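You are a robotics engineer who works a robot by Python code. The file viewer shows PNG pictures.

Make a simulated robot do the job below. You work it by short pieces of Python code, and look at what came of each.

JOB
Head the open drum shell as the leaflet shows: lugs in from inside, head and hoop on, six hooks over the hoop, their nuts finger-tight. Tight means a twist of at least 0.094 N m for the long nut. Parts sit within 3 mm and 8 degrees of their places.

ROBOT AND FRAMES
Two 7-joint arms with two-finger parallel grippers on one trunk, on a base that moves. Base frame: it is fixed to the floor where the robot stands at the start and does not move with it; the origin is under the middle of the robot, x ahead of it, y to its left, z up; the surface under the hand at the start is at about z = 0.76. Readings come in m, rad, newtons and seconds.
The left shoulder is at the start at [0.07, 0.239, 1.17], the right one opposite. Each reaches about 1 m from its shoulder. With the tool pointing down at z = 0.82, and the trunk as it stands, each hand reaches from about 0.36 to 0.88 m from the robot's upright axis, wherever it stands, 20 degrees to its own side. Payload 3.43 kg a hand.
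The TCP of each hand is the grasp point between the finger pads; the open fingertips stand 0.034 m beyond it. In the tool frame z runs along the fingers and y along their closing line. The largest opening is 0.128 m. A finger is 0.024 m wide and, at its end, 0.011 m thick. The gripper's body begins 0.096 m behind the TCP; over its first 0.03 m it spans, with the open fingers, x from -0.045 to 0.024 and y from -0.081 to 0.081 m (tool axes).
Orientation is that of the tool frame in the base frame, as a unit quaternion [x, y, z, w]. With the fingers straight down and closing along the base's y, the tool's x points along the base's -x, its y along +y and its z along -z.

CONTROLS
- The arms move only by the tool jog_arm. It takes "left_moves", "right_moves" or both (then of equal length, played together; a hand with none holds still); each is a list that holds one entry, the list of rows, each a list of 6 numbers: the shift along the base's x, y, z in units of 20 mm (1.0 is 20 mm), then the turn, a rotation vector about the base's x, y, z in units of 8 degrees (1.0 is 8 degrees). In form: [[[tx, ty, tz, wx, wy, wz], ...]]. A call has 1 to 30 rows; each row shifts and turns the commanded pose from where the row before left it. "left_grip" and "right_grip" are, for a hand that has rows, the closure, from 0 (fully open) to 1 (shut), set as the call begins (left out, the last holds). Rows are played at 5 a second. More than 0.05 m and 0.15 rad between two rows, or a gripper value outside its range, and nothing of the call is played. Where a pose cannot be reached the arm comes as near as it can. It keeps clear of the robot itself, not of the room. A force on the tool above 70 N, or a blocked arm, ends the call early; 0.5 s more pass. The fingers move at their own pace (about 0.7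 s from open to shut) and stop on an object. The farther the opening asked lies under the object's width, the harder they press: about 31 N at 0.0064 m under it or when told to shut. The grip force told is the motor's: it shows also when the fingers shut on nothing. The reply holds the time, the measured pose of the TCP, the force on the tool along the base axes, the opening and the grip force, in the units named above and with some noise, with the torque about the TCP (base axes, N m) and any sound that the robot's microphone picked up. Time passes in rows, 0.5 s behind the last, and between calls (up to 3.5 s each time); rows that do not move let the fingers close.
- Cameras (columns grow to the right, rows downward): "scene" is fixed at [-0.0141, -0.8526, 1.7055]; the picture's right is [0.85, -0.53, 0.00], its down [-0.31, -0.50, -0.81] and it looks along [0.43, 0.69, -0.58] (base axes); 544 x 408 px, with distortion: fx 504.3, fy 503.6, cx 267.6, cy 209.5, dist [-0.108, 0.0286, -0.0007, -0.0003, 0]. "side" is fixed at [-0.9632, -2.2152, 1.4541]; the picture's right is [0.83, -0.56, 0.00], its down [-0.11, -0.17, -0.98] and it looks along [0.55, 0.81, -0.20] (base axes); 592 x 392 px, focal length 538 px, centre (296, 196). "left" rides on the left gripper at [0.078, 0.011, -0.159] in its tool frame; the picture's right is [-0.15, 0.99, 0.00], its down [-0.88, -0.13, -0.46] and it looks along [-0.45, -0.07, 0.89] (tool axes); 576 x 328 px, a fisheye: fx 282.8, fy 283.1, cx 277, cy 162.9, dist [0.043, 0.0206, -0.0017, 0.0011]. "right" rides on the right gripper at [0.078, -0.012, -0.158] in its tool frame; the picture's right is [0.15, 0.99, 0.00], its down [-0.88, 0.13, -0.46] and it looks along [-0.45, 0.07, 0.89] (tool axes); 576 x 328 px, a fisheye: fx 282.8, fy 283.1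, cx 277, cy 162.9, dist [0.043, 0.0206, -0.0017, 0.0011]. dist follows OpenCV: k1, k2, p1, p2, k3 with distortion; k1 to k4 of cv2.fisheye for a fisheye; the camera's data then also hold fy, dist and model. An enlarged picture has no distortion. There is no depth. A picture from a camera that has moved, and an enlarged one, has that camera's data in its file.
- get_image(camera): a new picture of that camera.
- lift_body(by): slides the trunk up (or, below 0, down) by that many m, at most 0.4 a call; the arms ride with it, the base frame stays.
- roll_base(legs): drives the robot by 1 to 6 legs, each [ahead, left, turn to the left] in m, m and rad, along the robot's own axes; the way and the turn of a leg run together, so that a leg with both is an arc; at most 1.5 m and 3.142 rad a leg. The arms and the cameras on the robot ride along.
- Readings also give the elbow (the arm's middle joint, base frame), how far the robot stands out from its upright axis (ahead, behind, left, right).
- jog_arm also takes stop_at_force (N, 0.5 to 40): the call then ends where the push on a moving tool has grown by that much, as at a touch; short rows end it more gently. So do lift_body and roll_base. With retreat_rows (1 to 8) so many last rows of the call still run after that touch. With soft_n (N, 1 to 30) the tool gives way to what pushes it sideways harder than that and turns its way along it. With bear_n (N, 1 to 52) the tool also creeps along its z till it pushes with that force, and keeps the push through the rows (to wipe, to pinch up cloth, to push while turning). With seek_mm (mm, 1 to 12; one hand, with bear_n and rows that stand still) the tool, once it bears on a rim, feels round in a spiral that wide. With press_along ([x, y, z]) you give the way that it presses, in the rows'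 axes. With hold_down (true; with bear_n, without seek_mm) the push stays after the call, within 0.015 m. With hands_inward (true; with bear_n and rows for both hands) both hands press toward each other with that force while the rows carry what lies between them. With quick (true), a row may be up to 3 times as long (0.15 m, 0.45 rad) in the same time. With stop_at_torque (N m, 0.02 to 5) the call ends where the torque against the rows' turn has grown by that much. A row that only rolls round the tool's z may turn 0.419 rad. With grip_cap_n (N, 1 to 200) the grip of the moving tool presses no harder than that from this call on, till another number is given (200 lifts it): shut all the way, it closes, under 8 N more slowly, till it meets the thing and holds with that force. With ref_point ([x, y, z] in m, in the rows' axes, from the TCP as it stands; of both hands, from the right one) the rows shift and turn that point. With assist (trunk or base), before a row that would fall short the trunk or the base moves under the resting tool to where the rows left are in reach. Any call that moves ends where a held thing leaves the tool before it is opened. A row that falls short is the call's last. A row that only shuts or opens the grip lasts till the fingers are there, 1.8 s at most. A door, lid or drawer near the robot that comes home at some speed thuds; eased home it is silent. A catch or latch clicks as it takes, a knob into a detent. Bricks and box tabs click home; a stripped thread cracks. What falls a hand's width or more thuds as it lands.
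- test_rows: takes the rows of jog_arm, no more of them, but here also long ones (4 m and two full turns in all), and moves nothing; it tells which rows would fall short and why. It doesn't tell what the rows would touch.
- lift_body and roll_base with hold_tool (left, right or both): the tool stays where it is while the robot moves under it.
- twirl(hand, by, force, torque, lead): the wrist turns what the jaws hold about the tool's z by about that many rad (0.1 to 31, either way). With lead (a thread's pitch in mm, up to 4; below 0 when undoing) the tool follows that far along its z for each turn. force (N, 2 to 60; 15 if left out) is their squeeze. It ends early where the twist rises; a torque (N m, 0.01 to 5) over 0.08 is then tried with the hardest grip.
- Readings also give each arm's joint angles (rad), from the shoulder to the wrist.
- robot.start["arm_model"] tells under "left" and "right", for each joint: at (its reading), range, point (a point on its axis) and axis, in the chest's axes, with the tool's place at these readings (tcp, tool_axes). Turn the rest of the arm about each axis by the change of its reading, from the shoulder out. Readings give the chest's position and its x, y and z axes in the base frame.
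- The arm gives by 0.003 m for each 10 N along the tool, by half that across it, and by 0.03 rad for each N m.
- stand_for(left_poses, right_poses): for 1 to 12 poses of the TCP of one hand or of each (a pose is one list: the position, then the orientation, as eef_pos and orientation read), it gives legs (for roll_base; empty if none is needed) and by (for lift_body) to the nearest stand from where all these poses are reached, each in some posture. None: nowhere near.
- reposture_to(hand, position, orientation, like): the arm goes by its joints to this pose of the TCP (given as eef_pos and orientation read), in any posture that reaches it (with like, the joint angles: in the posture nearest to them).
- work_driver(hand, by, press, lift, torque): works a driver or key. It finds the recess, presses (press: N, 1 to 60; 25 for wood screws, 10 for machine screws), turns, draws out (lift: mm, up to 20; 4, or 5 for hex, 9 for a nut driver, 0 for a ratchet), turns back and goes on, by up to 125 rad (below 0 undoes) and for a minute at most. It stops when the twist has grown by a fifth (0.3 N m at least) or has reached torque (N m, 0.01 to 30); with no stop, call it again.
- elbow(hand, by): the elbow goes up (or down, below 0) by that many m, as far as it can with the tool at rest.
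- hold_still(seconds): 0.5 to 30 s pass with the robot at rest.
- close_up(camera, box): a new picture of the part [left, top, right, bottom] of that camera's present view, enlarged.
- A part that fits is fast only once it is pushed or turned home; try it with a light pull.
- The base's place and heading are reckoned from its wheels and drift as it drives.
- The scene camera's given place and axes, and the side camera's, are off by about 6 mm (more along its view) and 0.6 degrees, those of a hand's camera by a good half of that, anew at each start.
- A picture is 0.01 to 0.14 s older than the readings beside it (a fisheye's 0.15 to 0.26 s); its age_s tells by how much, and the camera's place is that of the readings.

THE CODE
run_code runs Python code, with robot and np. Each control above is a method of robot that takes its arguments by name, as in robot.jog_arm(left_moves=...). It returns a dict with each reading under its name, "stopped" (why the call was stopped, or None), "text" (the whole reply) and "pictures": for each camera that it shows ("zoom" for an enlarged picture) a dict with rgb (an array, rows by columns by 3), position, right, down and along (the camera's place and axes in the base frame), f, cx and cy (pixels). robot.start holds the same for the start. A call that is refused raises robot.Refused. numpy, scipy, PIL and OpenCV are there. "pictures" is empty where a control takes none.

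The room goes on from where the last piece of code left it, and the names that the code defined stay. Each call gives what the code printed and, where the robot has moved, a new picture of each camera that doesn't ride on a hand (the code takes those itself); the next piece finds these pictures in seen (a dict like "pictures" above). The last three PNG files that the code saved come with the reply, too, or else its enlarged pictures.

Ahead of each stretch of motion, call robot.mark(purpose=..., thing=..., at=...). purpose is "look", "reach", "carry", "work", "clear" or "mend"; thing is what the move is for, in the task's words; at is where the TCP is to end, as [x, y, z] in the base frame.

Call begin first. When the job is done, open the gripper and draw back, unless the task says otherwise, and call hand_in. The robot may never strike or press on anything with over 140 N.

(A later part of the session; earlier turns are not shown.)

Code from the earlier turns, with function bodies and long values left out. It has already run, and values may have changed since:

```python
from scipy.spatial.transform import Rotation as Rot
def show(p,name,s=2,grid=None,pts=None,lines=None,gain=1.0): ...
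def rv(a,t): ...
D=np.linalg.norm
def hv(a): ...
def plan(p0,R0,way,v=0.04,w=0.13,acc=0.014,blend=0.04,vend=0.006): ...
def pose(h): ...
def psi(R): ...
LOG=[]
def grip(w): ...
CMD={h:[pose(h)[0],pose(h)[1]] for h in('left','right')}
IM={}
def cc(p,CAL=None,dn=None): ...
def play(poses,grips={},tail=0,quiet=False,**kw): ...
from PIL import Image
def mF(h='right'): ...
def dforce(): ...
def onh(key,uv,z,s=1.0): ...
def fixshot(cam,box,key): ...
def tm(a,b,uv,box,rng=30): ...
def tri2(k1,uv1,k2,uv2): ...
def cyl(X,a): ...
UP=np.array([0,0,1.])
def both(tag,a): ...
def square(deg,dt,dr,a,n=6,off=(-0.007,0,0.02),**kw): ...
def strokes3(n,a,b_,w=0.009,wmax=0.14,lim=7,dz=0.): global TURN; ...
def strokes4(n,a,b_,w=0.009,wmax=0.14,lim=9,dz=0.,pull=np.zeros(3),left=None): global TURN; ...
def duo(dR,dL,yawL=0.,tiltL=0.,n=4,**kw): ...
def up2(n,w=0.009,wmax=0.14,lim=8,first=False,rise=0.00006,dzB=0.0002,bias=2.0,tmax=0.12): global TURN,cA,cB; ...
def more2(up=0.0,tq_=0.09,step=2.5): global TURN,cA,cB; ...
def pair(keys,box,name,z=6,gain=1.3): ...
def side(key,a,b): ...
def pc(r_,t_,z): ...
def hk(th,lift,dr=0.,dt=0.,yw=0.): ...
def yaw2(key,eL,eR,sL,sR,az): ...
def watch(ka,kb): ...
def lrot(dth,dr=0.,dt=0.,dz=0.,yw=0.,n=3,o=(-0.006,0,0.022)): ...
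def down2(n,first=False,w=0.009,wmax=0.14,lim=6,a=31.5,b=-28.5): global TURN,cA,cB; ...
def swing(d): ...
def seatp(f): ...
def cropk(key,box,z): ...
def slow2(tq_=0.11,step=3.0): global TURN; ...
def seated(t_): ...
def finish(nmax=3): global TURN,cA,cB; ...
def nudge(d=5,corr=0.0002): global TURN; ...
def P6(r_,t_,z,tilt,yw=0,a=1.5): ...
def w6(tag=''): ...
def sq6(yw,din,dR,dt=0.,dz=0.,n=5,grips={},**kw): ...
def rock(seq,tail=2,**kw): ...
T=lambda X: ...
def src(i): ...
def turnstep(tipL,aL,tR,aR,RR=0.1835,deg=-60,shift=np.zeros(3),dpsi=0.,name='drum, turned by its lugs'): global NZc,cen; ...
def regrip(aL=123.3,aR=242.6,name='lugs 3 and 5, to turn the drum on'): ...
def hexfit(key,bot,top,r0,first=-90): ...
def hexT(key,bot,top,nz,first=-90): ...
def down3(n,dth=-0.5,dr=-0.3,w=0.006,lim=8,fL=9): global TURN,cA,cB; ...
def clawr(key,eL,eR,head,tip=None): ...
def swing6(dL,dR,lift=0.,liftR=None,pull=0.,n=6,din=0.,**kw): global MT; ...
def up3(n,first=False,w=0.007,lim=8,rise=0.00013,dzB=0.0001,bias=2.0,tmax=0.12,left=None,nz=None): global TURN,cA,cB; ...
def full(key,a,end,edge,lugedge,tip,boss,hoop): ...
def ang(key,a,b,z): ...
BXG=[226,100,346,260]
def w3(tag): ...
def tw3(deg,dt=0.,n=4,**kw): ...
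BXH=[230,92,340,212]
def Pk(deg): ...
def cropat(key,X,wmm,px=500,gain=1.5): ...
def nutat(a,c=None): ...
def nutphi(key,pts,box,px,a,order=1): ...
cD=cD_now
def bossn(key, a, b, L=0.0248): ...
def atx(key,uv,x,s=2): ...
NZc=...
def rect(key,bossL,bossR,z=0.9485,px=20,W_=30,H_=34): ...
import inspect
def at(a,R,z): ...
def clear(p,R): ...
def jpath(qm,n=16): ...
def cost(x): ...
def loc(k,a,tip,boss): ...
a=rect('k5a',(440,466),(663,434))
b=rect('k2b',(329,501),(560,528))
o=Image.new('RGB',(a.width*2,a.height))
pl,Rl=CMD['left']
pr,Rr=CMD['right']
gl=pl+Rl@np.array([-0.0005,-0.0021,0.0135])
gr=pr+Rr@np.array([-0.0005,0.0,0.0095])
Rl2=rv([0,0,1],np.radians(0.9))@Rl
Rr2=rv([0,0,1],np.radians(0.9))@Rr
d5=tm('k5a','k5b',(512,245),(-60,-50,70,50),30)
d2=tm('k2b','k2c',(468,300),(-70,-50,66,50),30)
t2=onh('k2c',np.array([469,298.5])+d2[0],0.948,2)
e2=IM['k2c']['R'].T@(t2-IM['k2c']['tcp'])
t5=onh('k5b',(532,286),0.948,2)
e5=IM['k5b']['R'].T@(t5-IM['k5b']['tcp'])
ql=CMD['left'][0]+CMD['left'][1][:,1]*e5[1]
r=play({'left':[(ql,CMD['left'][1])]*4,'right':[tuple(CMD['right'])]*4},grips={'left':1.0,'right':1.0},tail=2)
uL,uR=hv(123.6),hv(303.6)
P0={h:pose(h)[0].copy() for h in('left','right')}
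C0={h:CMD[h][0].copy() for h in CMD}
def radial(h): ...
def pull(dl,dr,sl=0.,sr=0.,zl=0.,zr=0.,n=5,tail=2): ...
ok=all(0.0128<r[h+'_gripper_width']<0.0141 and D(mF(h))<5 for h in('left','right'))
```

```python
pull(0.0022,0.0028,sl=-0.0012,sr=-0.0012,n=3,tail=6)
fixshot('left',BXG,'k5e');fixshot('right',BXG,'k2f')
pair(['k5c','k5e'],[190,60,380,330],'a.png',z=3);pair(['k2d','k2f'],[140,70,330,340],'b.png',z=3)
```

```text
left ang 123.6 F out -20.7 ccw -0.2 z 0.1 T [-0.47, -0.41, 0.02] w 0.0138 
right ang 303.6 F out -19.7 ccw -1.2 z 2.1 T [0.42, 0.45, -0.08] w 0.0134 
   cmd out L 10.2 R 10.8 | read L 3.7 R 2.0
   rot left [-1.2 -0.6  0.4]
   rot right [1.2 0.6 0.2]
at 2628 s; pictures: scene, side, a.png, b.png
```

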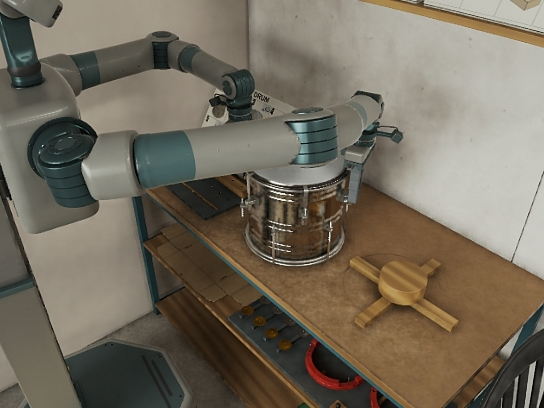

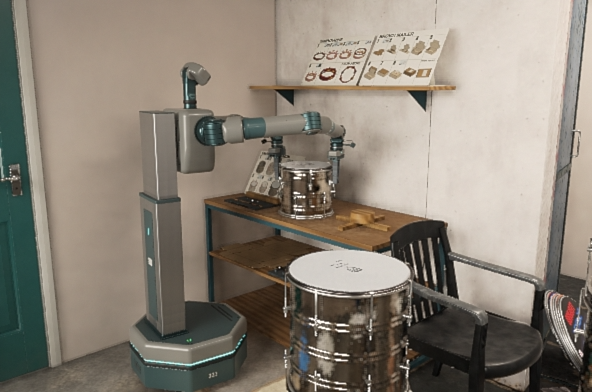

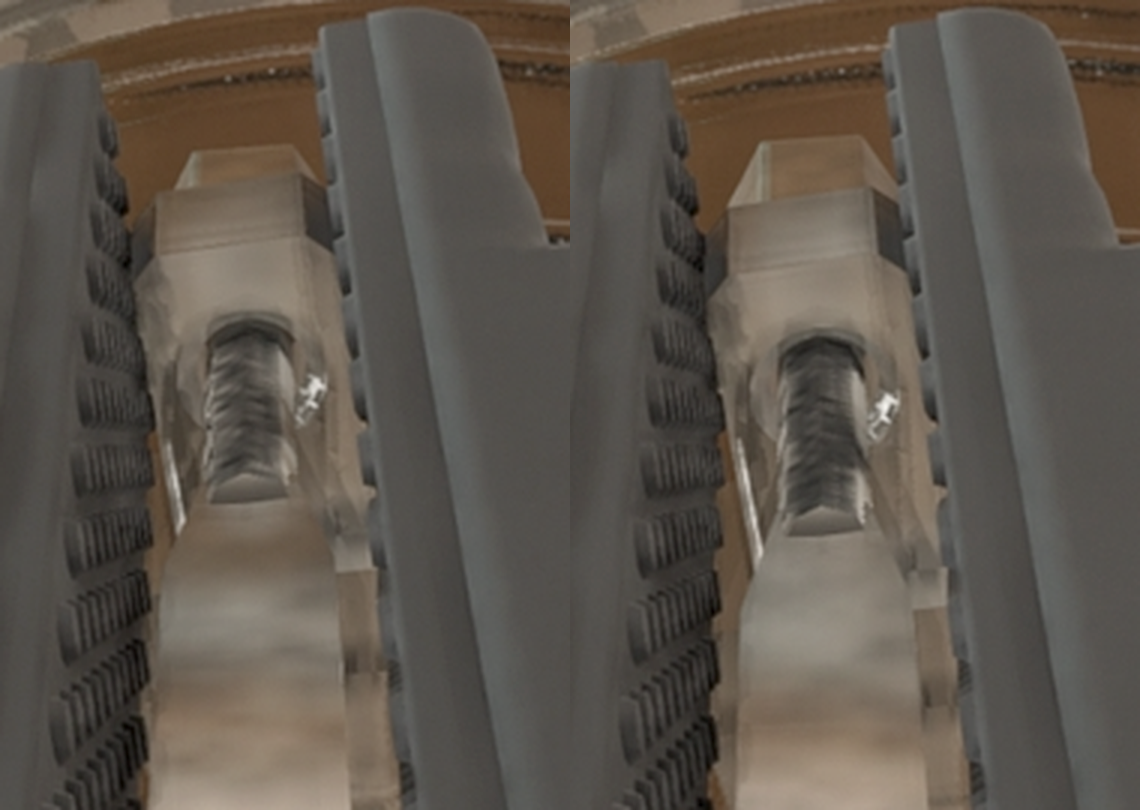

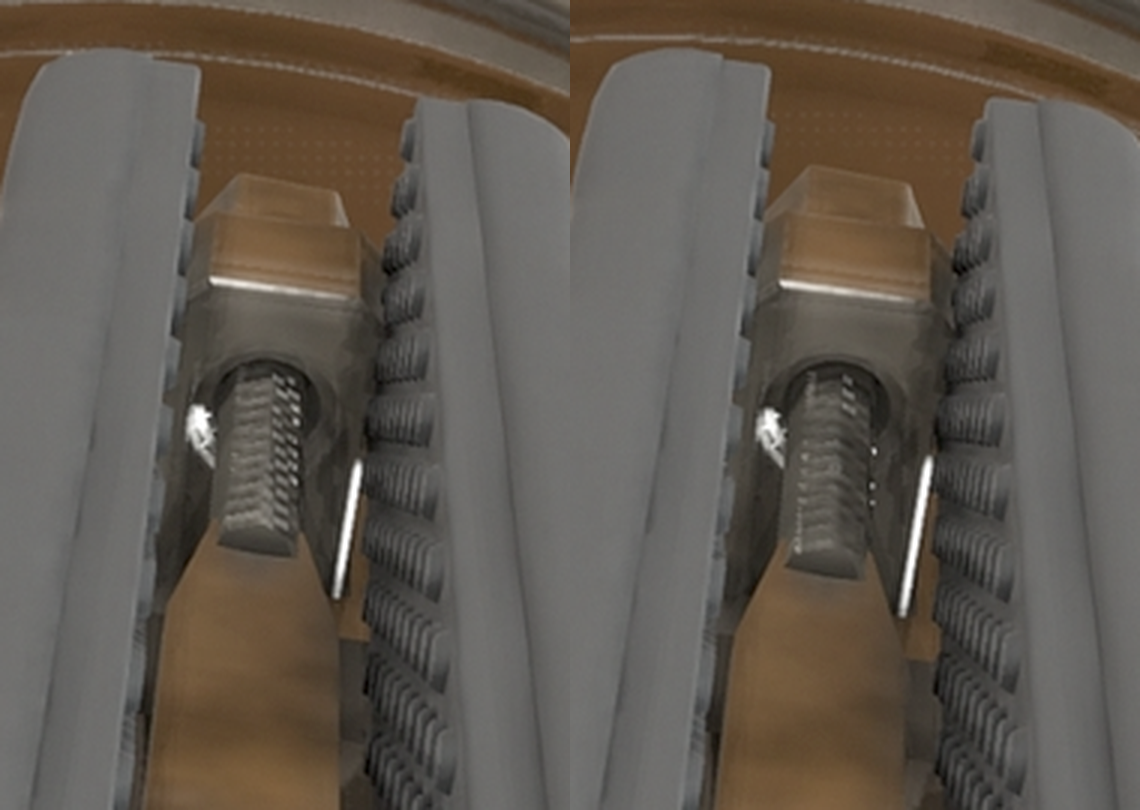

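```python
pull(-0.0078,-0.0085,sl=0.0006,sr=0.0003,n=4,tail=1)
robot.mark(purpose='clear',thing='lugs 5 and 2',at=list(map(float,CMD['left'][0])))
r=play({'right':[tuple(CMD['right'])]*2,'left':[tuple(CMD['left'])]*2},grips={'left':grip(0.036),'right':grip(0.036)},tail=1)
fixshot('left',BXG,'k5f');fixshot('right',BXG,'k2g')
show(cc(IM['k5f']),'a.png',2,gain=1.4);show(cc(IM['k2g']),'b.png',2,gain=1.4)
```

```text
left ang 123.6 F out -1.7 ccw 0.2 z 0.1 T [-0.05, -0.1, -0.01] w 0.0138 
right ang 303.6 F out -2.2 ccw 1.9 z 1.3 T [0.27, 0.15, -0.04] w 0.0134 
   cmd out L 2.4 R 2.3 | read L 4.1 R 1.4
   rot left [-0.2  0.3  0.4]
   rot right [ 0.4  0.  -0.1]
r t 2630.5 p [ 0.7723 -0.0156  0.9711] psi 123.4 F [-0.14, 0.67, 0.24] T [0.01, 0.02, 0.01] w 0.0365 0.0 err [-3.1  0.  -4.4] [-0.3 -0.2 -0.1] rows 3
l t 2630.5 p [0.5892 0.265  0.9713] psi -56.1 F [0.03, -0.19, -0.13] T [0.0, 0.03, -0.01] w 0.0359 0.0 err [-3.5  3.  -0.7] [-0.1  0.3  0.4] rows 3
  >> stops so far: 1
at 2631 s; pictures: scene, side, a.png, b.png
```

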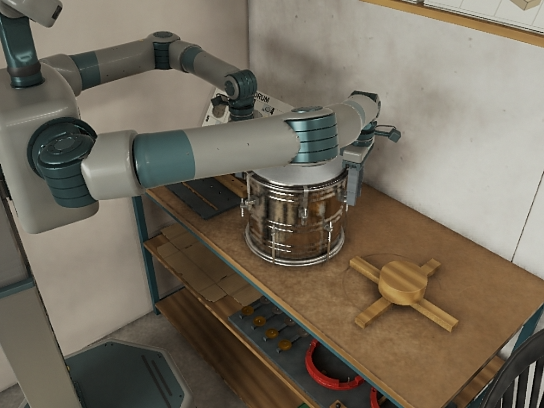

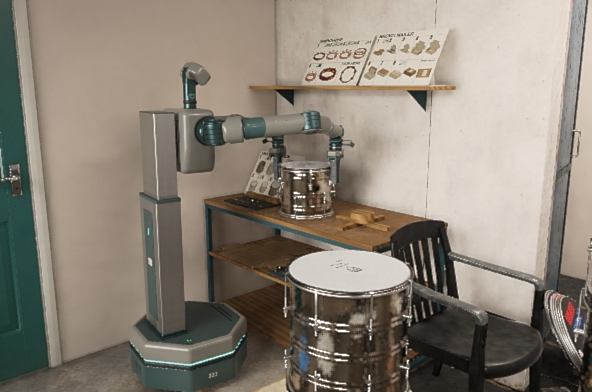

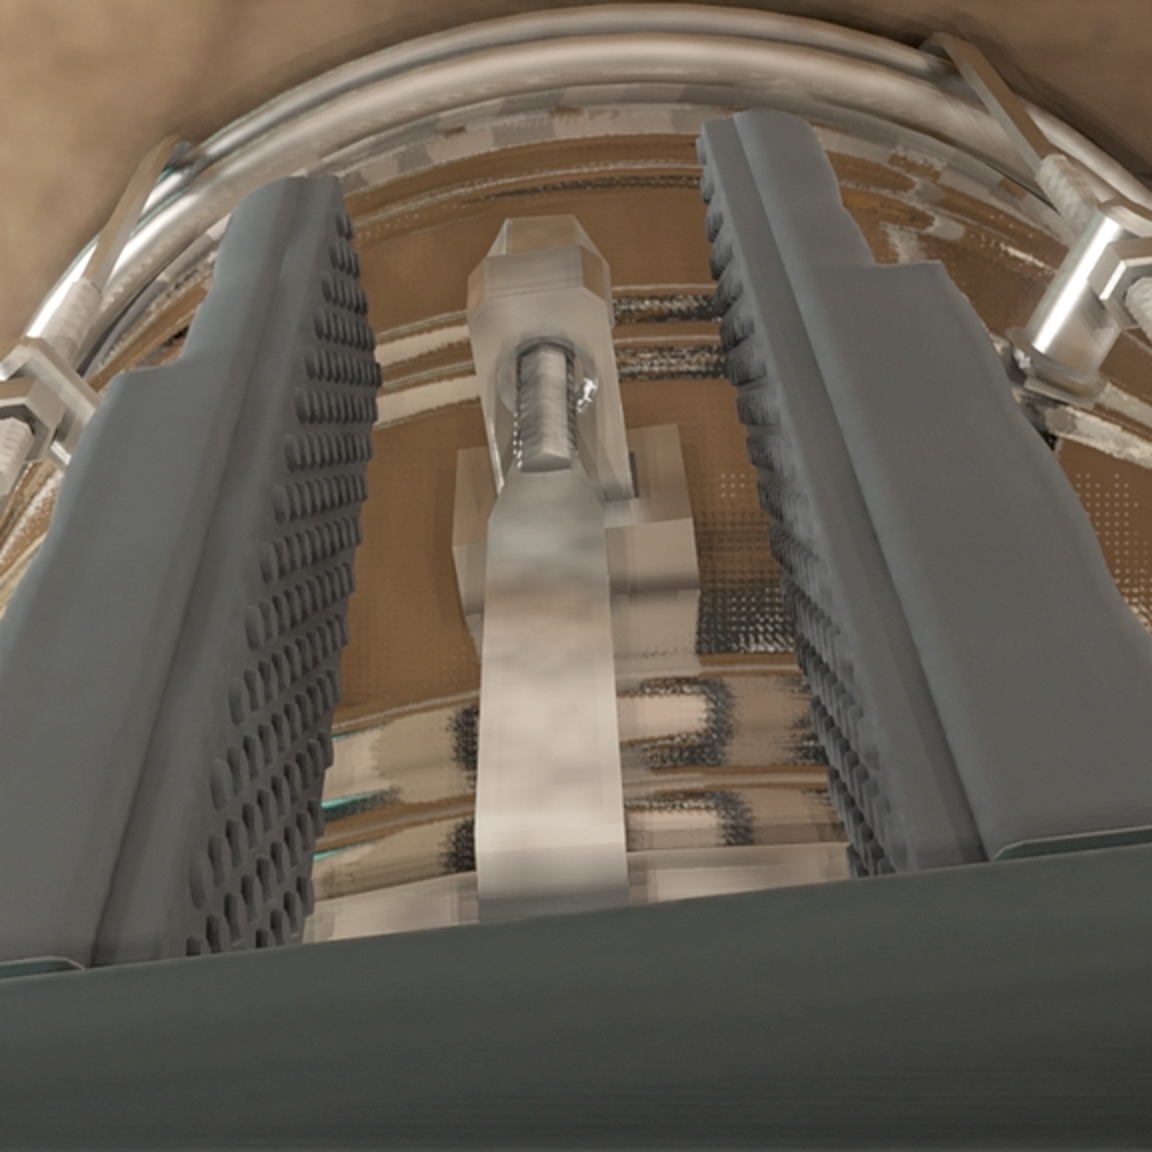

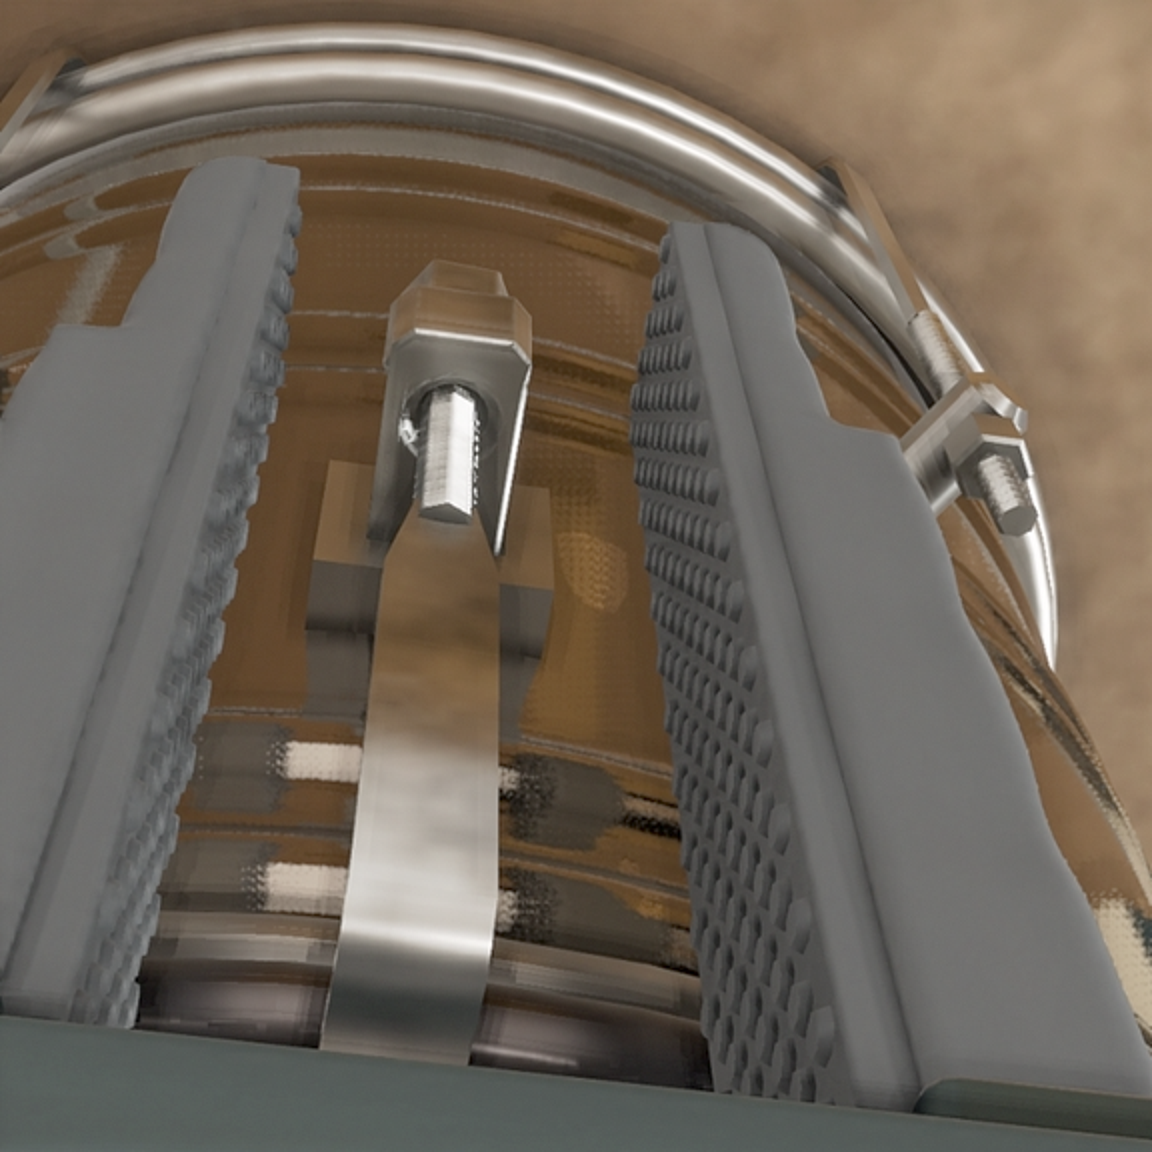

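```python
def two(a,b,name):
    o=Image.new('RGB',(a.width*2,a.height));o.paste(a,(0,0));o.paste(b,(a.width,0));o.save(name)
two(rect('k5b',(445,524),(686,495)),rect('k5f',(453,546),(692,518)),'a.png')
two(rect('k2c',(317,542),(557,571)),rect('k2g',(313,560),(553,590)),'b.png')
pair(['k5b','k5f'],[220,90,340,250],'c.png',z=5)
```

```text
at 2631 s; pictures: a.png, b.png, c.png
```

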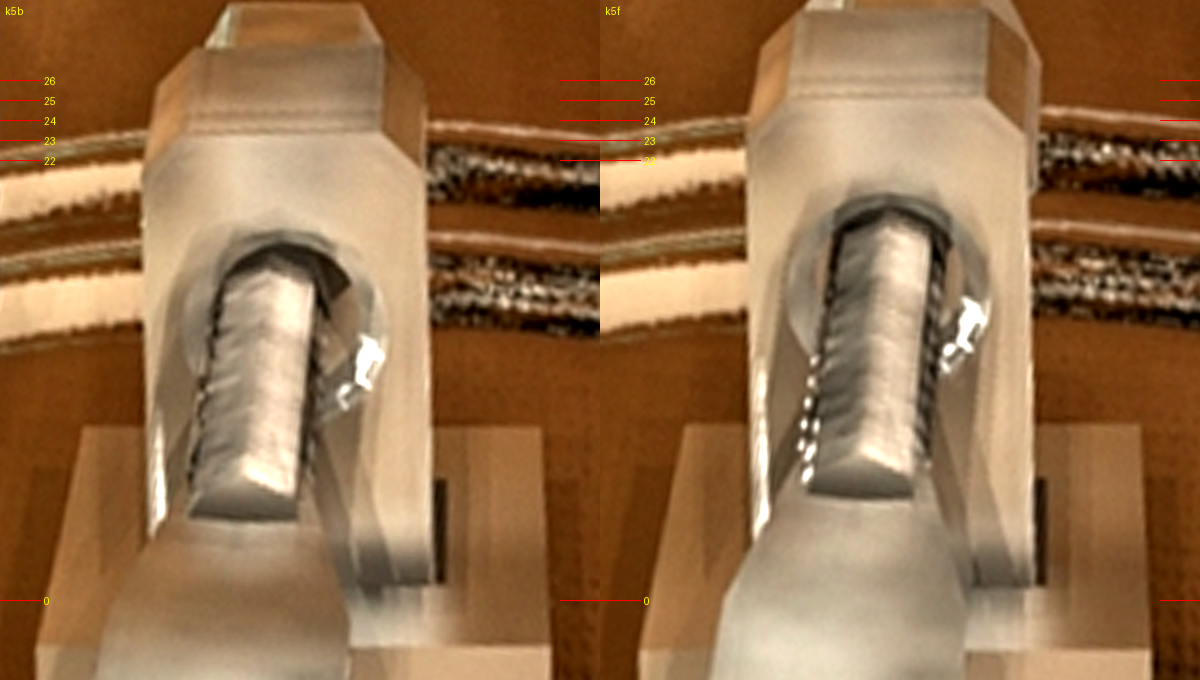

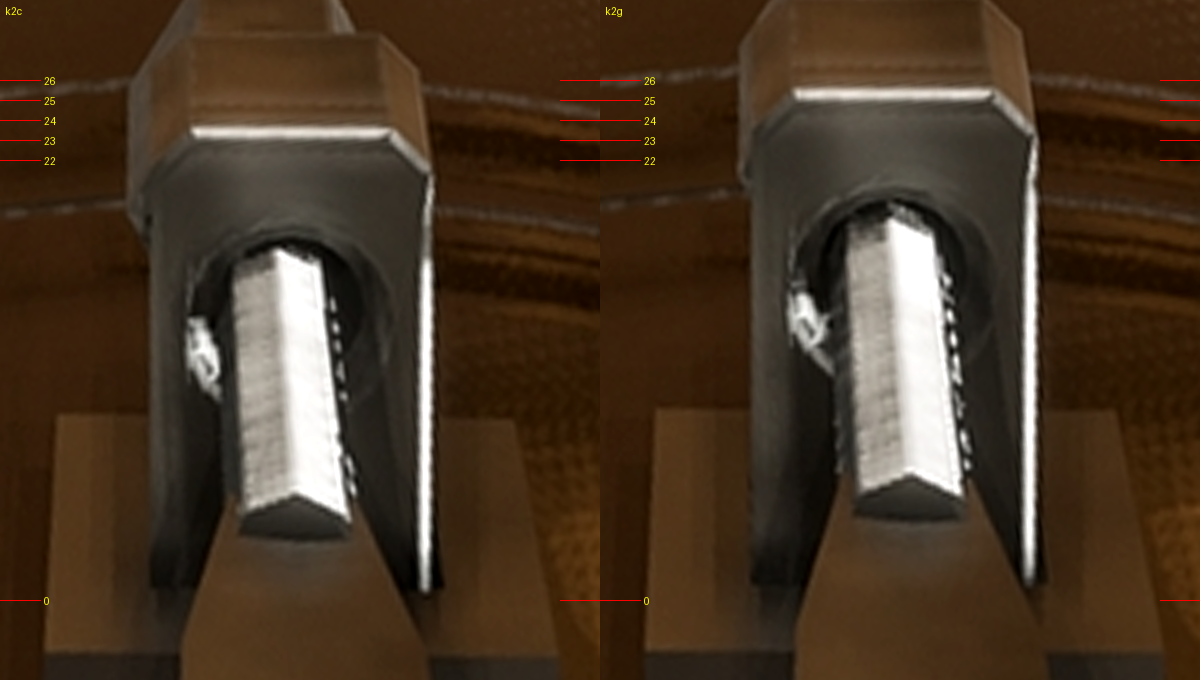

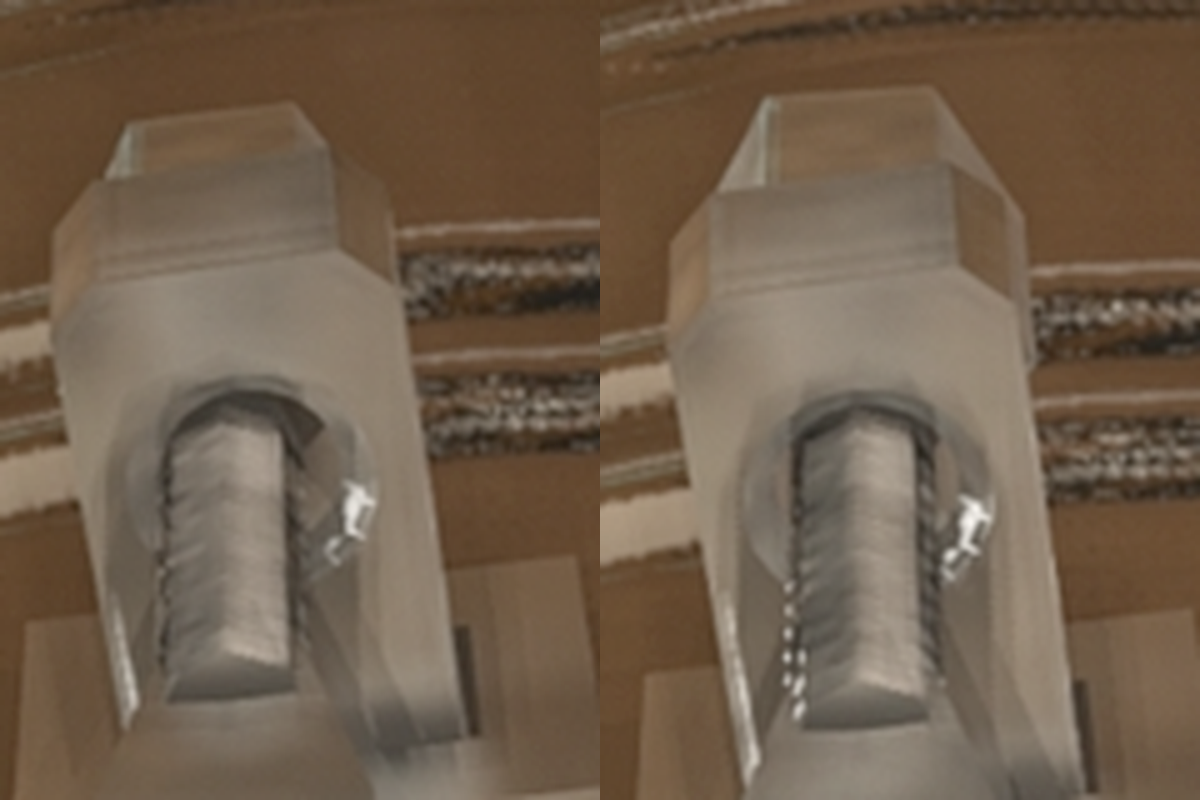

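```python
out_=[]
for i,e in enumerate(LOG):
    R=Rot.from_quat(e['right_orientation']).as_matrix()
    if abs(R[2,2])<0.3 and e['right_gripper_force']>20 and 0.0115<e['right_gripper_width']<0.0150 and e['right_eef_pos'][2]<0.936:
        F=np.array(e.get('right_mean force',e['right_ft_force']));T_=np.array(e['right_ft_torque'])-np.cross(R[:,2]*NZc,F)
        out_.append((i,e['clock'],np.degrees(np.arctan2(R[1,2],R[0,2])),-T_[2],e['right_gripper_width'],e['left_gripper_width'],e['left_ft_torque'][2]))
print(NZc,len(out_))
for j,o in enumerate(out_):
    near=max(abs(x[3]) for x in out_[max(0,j-1):j+2] if abs(x[1]-o[1])<30)
    if near>0.13 and o[1]>1300: print('%d t%.0f hd %.1f tw %.3f w %.4f lw %.4f lT %.2f'%o)
```

```text
0.024 268
477 t1302 hd 2.1 tw 0.017 w 0.0125 lw 0.0093 lT -0.07
478 t1307 hd 122.2 tw 0.143 w 0.0125 lw 0.0093 lT 0.03
480 t1312 hd 2.1 tw 0.072 w 0.0121 lw 0.0093 lT -0.06
481 t1317 hd 70.5 tw 0.088 w 0.0122 lw 0.0093 lT -0.05
482 t1318 hd 74.0 tw 0.260 w 0.0125 lw 0.0093 lT 0.10
483 t1319 hd 74.0 tw 0.206 w 0.0125 lw 0.0093 lT 0.07
484 t1319 hd 74.0 tw 0.245 w 0.0125 lw 0.0093 lT 0.08
485 t1320 hd 76.9 tw 0.302 w 0.0129 lw 0.0093 lT 0.12
486 t1321 hd 77.0 tw 0.275 w 0.0129 lw 0.0093 lT 0.07
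487 t1321 hd 77.1 tw 0.225 w 0.0129 lw 0.0093 lT 0.10
491 t1329 hd 70.3 tw 0.048 w 0.0123 lw 0.0135 lT 0.01
565 t1545 hd 69.0 tw 0.070 w 0.0121 lw 0.0091 lT -0.03
566 t1546 hd 73.4 tw 0.258 w 0.0127 lw 0.0091 lT 0.19
567 t1546 hd 73.5 tw 0.307 w 0.0127 lw 0.0091 lT 0.17
568 t1547 hd 73.7 tw 0.254 w 0.0127 lw 0.0091 lT 0.16
575 t1558 hd 94.7 tw -0.010 w 0.0121 lw 0.0092 lT -0.02
576 t1559 hd 97.9 tw 0.186 w 0.0123 lw 0.0092 lT 0.11
577 t1559 hd 98.1 tw 0.158 w 0.0123 lw 0.0092 lT 0.11
578 t1560 hd 98.1 tw 0.159 w 0.0123 lw 0.0092 lT 0.16
579 t1561 hd 102.2 tw 0.299 w 0.0124 lw 0.0092 lT 0.19
580 t1562 hd 102.1 tw 0.252 w 0.0124 lw 0.0092 lT 0.20
581 t1562 hd 102.1 tw 0.224 w 0.0124 lw 0.0092 lT 0.18
676 t1842 hd 10.0 tw 0.055 w 0.0121 lw 0.0091 lT 0.06
677 t1843 hd 13.8 tw 0.131 w 0.0121 lw 0.0091 lT 0.05
678 t1844 hd 14.0 tw 0.042 w 0.0121 lw 0.0091 lT 0.02
694 t1867 hd -16.4 tw 0.112 w 0.0125 lw 0.0091 lT 0.04
695 t1868 hd -12.7 tw 0.288 w 0.0127 lw 0.0091 lT 0.14
696 t1869 hd -12.5 tw 0.236 w 0.0127 lw 0.0091 lT 0.13
697 t1870 hd -10.5 tw 0.316 w 0.0127 lw 0.0091 lT 0.16
698 t1870 hd -10.1 tw 0.294 w 0.0127 lw 0.0091 lT 0.14
710 t1890 hd 66.2 tw 0.029 w 0.0120 lw 0.0095 lT 0.03
747 t1985 hd 30.7 tw 0.097 w 0.0121 lw 0.0091 lT 0.08
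748 t1990 hd 85.6 tw 0.140 w 0.0141 lw 0.0091 lT 0.13
749 t1991 hd 85.7 tw 0.111 w 0.0141 lw 0.0091 lT 0.09
751 t1995 hd 64.4 tw 0.274 w 0.0127 lw 0.0091 lT 0.14
752 t1995 hd 64.6 tw 0.237 w 0.0127 lw 0.0091 lT 0.11
753 t1996 hd 67.0 tw 0.263 w 0.0129 lw 0.0091 lT 0.10
847 t2262 hd 30.6 tw 0.129 w 0.0123 lw 0.0094 lT 0.02
849 t2266 hd -25.2 tw 0.167 w 0.0123 lw 0.0094 lT -0.01
850 t2267 hd -25.1 tw 0.117 w 0.0123 lw 0.0094 lT 0.02
851 t2268 hd -18.0 tw 0.161 w 0.0123 lw 0.0094 lT 0.08
852 t2270 hd 7.1 tw 0.017 w 0.0123 lw 0.0094 lT 0.07
853 t2271 hd 7.2 tw 0.029 w 0.0123 lw 0.0094 lT 0.01
854 t2272 hd 11.9 tw 0.182 w 0.0123 lw 0.0094 lT -0.02
855 t2273 hd 16.5 tw 0.391 w 0.0124 lw 0.0094 lT 0.10
856 t2274 hd 19.6 tw 0.299 w 0.0125 lw 0.0094 lT 0.15
857 t2275 hd 19.6 tw 0.218 w 0.0125 lw 0.0094 lT 0.10
888 t2353 hd 39.0 tw 0.030 w 0.0122 lw 0.0092 lT -0.02
889 t2355 hd 26.8 tw -0.590 w 0.0125 lw 0.0089 lT -0.08
892 t2361 hd 76.8 tw -0.265 w 0.0127 lw 0.0089 lT -0.02
893 t2363 hd 64.8 tw -0.243 w 0.0127 lw 0.0089 lT -0.04
895 t2366 hd 26.3 tw -0.085 w 0.0132 lw 0.0089 lT -0.02
948 t2516 hd 41.1 tw 0.064 w 0.0123 lw 0.0089 lT 0.09
949 t2519 hd 85.7 tw 0.139 w 0.0123 lw 0.0089 lT 0.09
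950 t2520 hd 85.9 tw 0.086 w 0.0123 lw 0.0089 lT 0.04
955 t2530 hd 51.9 tw 0.128 w 0.0125 lw 0.0089 lT 0.01
956 t2531 hd 58.1 tw 0.143 w 0.0125 lw 0.0089 lT 0.06
957 t2532 hd 63.9 tw 0.167 w 0.0125 lw 0.0089 lT 0.03
958 t2533 hd 68.9 tw 0.123 w 0.0125 lw 0.0089 lT 0.10
959 t2535 hd 74.0 tw 0.072 w 0.0125 lw 0.0089 lT 0.02
960 t2536 hd 79.1 tw 0.133 w 0.0125 lw 0.0089 lT 0.05
961 t2538 hd 83.9 tw 0.138 w 0.0125 lw 0.0089 lT 0.05
964 t2544 hd 36.1 tw 0.159 w 0.0124 lw 0.0089 lT 0.10
965 t2548 hd 86.0 tw 0.102 w 0.0137 lw 0.0089 lT 0.13
966 t2548 hd 86.0 tw 0.073 w 0.0137 lw 0.0089 lT 0.11
969 t2554 hd 50.7 tw 0.137 w 0.0121 lw 0.0089 lT 0.09
970 t2555 hd 54.7 tw 0.313 w 0.0122 lw 0.0089 lT 0.13
971 t2556 hd 57.4 tw 0.316 w 0.0125 lw 0.0089 lT 0.18
972 t2556 hd 57.5 tw 0.234 w 0.0125 lw 0.0089 lT 0.18
at 2631 s; pictures: none, as the robot has not moved
```

```python
for i in (477,565,694,751,855,970)+tuple(range(975,992)):
    e=LOG[i];R=Rot.from_quat(e['left_orientation']).as_matrix();p=np.array(e['left_eef_pos'])
    print(i,e['clock'],p,'R %.4f az %.1f psi %.1f'%(np.hypot(*(p-cD)[:2]),np.degrees(np.arctan2(*(p-cD)[[1,0]])),psi(R)),e['left_gripper_width'],e['left_ft_torque'][2])
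print(list(IM.keys())[-75:])
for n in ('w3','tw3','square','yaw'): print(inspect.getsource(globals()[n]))
import linecache
ks=sorted(int(k[4:]) for k in linecache.cache if k.startswith('code') and k[4:].isdigit());print(ks[-5:])
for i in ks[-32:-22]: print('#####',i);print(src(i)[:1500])
```

```text
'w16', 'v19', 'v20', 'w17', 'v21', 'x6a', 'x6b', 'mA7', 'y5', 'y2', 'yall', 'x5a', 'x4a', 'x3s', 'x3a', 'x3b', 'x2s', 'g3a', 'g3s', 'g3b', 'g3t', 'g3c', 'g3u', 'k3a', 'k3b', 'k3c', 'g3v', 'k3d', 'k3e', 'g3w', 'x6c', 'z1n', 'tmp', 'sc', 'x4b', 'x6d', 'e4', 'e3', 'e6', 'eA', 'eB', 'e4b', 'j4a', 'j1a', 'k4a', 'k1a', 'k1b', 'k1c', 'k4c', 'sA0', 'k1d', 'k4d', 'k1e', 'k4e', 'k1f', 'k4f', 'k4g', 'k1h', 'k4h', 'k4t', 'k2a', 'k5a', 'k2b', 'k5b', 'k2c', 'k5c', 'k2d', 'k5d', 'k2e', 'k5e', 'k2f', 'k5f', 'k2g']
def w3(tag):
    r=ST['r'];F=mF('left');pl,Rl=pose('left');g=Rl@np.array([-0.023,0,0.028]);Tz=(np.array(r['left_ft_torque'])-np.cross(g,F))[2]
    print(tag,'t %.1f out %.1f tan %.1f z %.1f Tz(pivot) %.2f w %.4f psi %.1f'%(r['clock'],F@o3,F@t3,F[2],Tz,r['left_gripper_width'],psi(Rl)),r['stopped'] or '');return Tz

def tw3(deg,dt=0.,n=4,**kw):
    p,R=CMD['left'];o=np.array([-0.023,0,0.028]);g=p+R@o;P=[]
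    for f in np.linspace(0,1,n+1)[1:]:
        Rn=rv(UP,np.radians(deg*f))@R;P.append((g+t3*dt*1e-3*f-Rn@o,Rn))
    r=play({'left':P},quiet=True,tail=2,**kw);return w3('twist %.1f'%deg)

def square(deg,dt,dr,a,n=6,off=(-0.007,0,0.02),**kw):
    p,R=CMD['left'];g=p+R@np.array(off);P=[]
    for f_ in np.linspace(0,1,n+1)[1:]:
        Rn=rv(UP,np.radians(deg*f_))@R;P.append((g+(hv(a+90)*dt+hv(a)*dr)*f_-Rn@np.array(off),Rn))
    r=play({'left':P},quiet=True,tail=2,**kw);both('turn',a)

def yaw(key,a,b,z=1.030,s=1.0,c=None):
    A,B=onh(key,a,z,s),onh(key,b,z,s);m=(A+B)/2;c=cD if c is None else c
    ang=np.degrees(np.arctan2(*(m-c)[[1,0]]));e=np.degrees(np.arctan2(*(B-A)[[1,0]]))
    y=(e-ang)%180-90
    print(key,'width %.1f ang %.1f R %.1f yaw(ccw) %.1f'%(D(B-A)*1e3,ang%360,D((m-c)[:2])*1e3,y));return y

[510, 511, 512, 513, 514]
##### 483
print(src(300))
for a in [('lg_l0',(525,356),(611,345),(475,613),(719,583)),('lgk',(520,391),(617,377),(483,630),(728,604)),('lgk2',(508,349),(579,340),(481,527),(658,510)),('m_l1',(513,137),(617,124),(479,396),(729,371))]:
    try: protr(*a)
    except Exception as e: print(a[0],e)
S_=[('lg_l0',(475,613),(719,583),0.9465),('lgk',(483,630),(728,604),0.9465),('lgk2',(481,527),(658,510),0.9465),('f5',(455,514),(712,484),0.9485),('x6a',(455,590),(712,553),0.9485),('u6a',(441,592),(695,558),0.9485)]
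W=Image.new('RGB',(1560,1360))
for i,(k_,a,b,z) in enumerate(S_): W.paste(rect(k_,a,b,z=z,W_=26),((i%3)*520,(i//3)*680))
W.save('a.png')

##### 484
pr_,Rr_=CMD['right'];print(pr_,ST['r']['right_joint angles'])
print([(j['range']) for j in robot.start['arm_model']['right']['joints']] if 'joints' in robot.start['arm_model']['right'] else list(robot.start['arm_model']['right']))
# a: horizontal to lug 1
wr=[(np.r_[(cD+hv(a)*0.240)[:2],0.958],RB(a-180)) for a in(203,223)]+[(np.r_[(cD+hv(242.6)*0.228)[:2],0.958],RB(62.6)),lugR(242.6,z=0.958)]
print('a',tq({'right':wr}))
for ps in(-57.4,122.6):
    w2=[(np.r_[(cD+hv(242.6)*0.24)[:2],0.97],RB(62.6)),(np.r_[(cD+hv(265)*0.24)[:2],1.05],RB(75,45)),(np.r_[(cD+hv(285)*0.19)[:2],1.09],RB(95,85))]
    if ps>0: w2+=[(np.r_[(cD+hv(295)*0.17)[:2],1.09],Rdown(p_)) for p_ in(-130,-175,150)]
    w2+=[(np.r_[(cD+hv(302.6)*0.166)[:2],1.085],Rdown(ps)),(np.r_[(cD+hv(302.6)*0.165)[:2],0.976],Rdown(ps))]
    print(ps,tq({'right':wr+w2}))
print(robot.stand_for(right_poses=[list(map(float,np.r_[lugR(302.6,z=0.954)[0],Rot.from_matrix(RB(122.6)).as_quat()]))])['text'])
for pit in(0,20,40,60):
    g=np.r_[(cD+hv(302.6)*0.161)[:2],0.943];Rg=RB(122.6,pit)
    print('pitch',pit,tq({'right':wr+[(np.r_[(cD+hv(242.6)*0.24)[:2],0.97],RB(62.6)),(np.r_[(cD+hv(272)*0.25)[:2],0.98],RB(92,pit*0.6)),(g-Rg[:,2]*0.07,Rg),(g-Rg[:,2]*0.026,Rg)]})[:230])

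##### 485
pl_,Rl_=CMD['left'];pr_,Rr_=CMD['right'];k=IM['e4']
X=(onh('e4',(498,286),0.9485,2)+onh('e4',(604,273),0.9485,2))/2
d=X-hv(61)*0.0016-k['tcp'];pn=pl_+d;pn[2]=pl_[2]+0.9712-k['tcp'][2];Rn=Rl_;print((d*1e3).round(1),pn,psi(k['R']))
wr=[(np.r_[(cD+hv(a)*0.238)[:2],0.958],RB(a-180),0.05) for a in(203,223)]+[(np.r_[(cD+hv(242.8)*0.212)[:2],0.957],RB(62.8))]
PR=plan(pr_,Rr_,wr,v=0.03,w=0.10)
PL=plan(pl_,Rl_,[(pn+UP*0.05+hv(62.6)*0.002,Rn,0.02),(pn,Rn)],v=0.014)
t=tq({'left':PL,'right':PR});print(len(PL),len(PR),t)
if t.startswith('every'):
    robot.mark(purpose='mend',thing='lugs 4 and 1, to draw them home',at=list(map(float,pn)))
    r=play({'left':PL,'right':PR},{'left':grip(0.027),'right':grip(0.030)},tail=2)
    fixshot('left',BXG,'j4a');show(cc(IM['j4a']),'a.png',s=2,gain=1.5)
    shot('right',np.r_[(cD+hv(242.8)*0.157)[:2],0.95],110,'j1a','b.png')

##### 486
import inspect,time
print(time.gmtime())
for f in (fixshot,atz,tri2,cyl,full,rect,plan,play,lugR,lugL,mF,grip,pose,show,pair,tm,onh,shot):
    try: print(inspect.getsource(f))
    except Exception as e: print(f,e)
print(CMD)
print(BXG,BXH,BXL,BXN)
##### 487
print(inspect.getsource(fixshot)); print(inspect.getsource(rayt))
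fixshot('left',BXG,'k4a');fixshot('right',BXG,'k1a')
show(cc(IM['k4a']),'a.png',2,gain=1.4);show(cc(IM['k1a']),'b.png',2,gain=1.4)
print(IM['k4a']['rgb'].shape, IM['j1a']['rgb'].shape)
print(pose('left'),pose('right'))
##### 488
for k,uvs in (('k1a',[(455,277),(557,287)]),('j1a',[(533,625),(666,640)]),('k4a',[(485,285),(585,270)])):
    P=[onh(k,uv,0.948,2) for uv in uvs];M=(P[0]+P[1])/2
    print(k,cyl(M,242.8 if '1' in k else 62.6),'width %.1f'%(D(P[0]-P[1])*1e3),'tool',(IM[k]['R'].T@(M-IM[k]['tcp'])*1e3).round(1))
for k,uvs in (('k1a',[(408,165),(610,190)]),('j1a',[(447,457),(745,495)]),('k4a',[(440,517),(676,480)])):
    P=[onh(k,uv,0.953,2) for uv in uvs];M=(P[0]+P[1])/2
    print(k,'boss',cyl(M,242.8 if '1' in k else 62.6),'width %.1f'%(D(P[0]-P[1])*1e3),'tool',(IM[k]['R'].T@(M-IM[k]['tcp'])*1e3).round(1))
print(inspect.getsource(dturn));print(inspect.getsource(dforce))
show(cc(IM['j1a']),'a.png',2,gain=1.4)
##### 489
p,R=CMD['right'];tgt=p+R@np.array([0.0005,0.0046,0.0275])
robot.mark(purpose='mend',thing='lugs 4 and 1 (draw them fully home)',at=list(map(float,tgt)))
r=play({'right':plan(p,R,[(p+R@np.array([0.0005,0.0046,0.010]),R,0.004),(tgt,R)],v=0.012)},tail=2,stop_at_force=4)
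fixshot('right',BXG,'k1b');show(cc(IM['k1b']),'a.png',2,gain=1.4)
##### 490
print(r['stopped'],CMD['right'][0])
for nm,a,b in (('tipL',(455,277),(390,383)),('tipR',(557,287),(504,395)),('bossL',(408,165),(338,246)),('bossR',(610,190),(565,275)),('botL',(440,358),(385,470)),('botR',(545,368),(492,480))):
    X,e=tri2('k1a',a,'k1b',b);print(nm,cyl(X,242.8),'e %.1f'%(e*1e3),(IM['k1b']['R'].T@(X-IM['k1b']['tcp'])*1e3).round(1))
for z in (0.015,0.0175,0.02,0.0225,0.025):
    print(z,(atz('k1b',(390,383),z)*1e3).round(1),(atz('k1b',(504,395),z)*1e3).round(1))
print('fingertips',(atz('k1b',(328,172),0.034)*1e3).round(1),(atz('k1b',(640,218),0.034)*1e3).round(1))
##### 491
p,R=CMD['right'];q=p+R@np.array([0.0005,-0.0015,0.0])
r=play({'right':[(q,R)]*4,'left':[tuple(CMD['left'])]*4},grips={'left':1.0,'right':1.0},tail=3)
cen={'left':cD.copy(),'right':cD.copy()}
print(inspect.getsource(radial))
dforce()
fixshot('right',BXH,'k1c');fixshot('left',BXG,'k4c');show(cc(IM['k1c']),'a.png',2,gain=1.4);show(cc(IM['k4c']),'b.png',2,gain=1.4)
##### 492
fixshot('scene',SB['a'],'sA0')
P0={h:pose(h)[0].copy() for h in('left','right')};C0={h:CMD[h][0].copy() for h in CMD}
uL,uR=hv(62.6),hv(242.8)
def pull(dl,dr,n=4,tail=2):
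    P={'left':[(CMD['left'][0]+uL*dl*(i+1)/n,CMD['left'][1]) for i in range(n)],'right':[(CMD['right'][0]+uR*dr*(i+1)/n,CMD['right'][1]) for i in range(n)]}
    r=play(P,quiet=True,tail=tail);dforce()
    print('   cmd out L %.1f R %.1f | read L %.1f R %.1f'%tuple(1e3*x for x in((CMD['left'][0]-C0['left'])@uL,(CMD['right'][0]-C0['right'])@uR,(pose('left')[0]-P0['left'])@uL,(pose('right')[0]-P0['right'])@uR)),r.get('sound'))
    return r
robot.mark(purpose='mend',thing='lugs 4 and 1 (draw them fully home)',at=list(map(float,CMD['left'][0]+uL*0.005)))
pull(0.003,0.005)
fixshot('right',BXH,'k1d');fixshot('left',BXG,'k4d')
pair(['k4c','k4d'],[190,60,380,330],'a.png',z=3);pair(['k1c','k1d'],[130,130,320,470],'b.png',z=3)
at 2631 s; pictures: none, as the robot has not moved
```

```python
for i in (565,694,751,970,977,978,979,980,981):
    e=LOG[i];R=Rot.from_quat(e['left_orientation']).as_matrix();p=np.array(e['left_eef_pos'])
    print(i,e['clock'],p,'R %.4f az %.1f psi %.1f'%(np.hypot(*(p-cD)[:2]),np.degrees(np.arctan2(*(p-cD)[[1,0]])),psi(R)),e['left_gripper_width'],e['left_ft_torque'][2])
print('x5a',IM['x5a']['tcp'],IM['x5a']['cam'])
pl,Rl=CMD['left'];pr,Rr=CMD['right']
robot.mark(purpose='clear',thing='hooks 5 and 2',at=list(map(float,pl+UP*0.06)))
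r=play({'left':plan(pl,Rl,[(pl+UP*0.06,Rl)],v=0.02),'right':plan(pr,Rr,[(pr+UP*0.06,Rr)],v=0.02)},tail=2)
fixshot('left',BXH,'k5t');fixshot('right',BXH,'k2t')
show(cc(IM['k5t']),'a.png',2,gain=1.4);show(cc(IM['k2t']),'b.png',2,gain=1.4);show(cc(IM['x5a']),'c.png',2,gain=1.4)
```

```text
565 1544.6 [ 0.6009 -0.0233  1.0421] R 0.1679 az -118.8 psi 63.2 0.0091 -0.03
694 1867.4 [0.5107 0.1156 1.0428] R 0.1714 az -177.3 psi 0.3 0.0091 0.04
751 1994.8 [ 0.5972 -0.0234  1.044 ] R 0.1698 az -119.9 psi 54.9 0.0091 0.14
970 2555.0 [ 0.6116 -0.0226  1.0352] R 0.1624 az -115.6 psi 64.1 0.0089 0.13
977 2568.4 [0.7531 0.2757 1.0834] R 0.1678 az 64.9 psi -115.9 0.0341 0.03
978 2570.3 [0.7573 0.272  0.9707] R 0.1663 az 63.0 psi -118.9 0.0262 0.0
979 2571.0 [0.7562 0.27   0.969 ] R 0.1640 az 63.1 psi -119.1 0.0193 0.03
980 2571.8 [0.7561 0.27   0.9692] R 0.1640 az 63.1 psi -119.0 0.0134 0.01
981 2573.3 [0.7557 0.2699 0.9703] R 0.1637 az 63.2 psi -114.8 0.0134 -0.13
x5a [0.5124 0.1127 1.085 ] left
l t 2632.4 p [0.5894 0.2637 1.0319] psi -56.1 F [-0.27, 0.09, 0.28] T [0.04, 0.0, 0.0] w 0.0359 0.0 err [-3.3  1.7 -0.1] [-0.2  0.3  0.4] rows 6
r t 2632.4 p [ 0.7732 -0.0149  1.0317] psi 123.4 F [-0.04, 0.12, -0.01] T [-0.03, 0.0, -0.02] w 0.0365 0.1 err [-2.2  0.7 -3.8] [-0.3 -0.2 -0.1] rows 6
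  >> stops so far: 1
at 2632 s; pictures: scene, side, a.png, b.png, c.png
```

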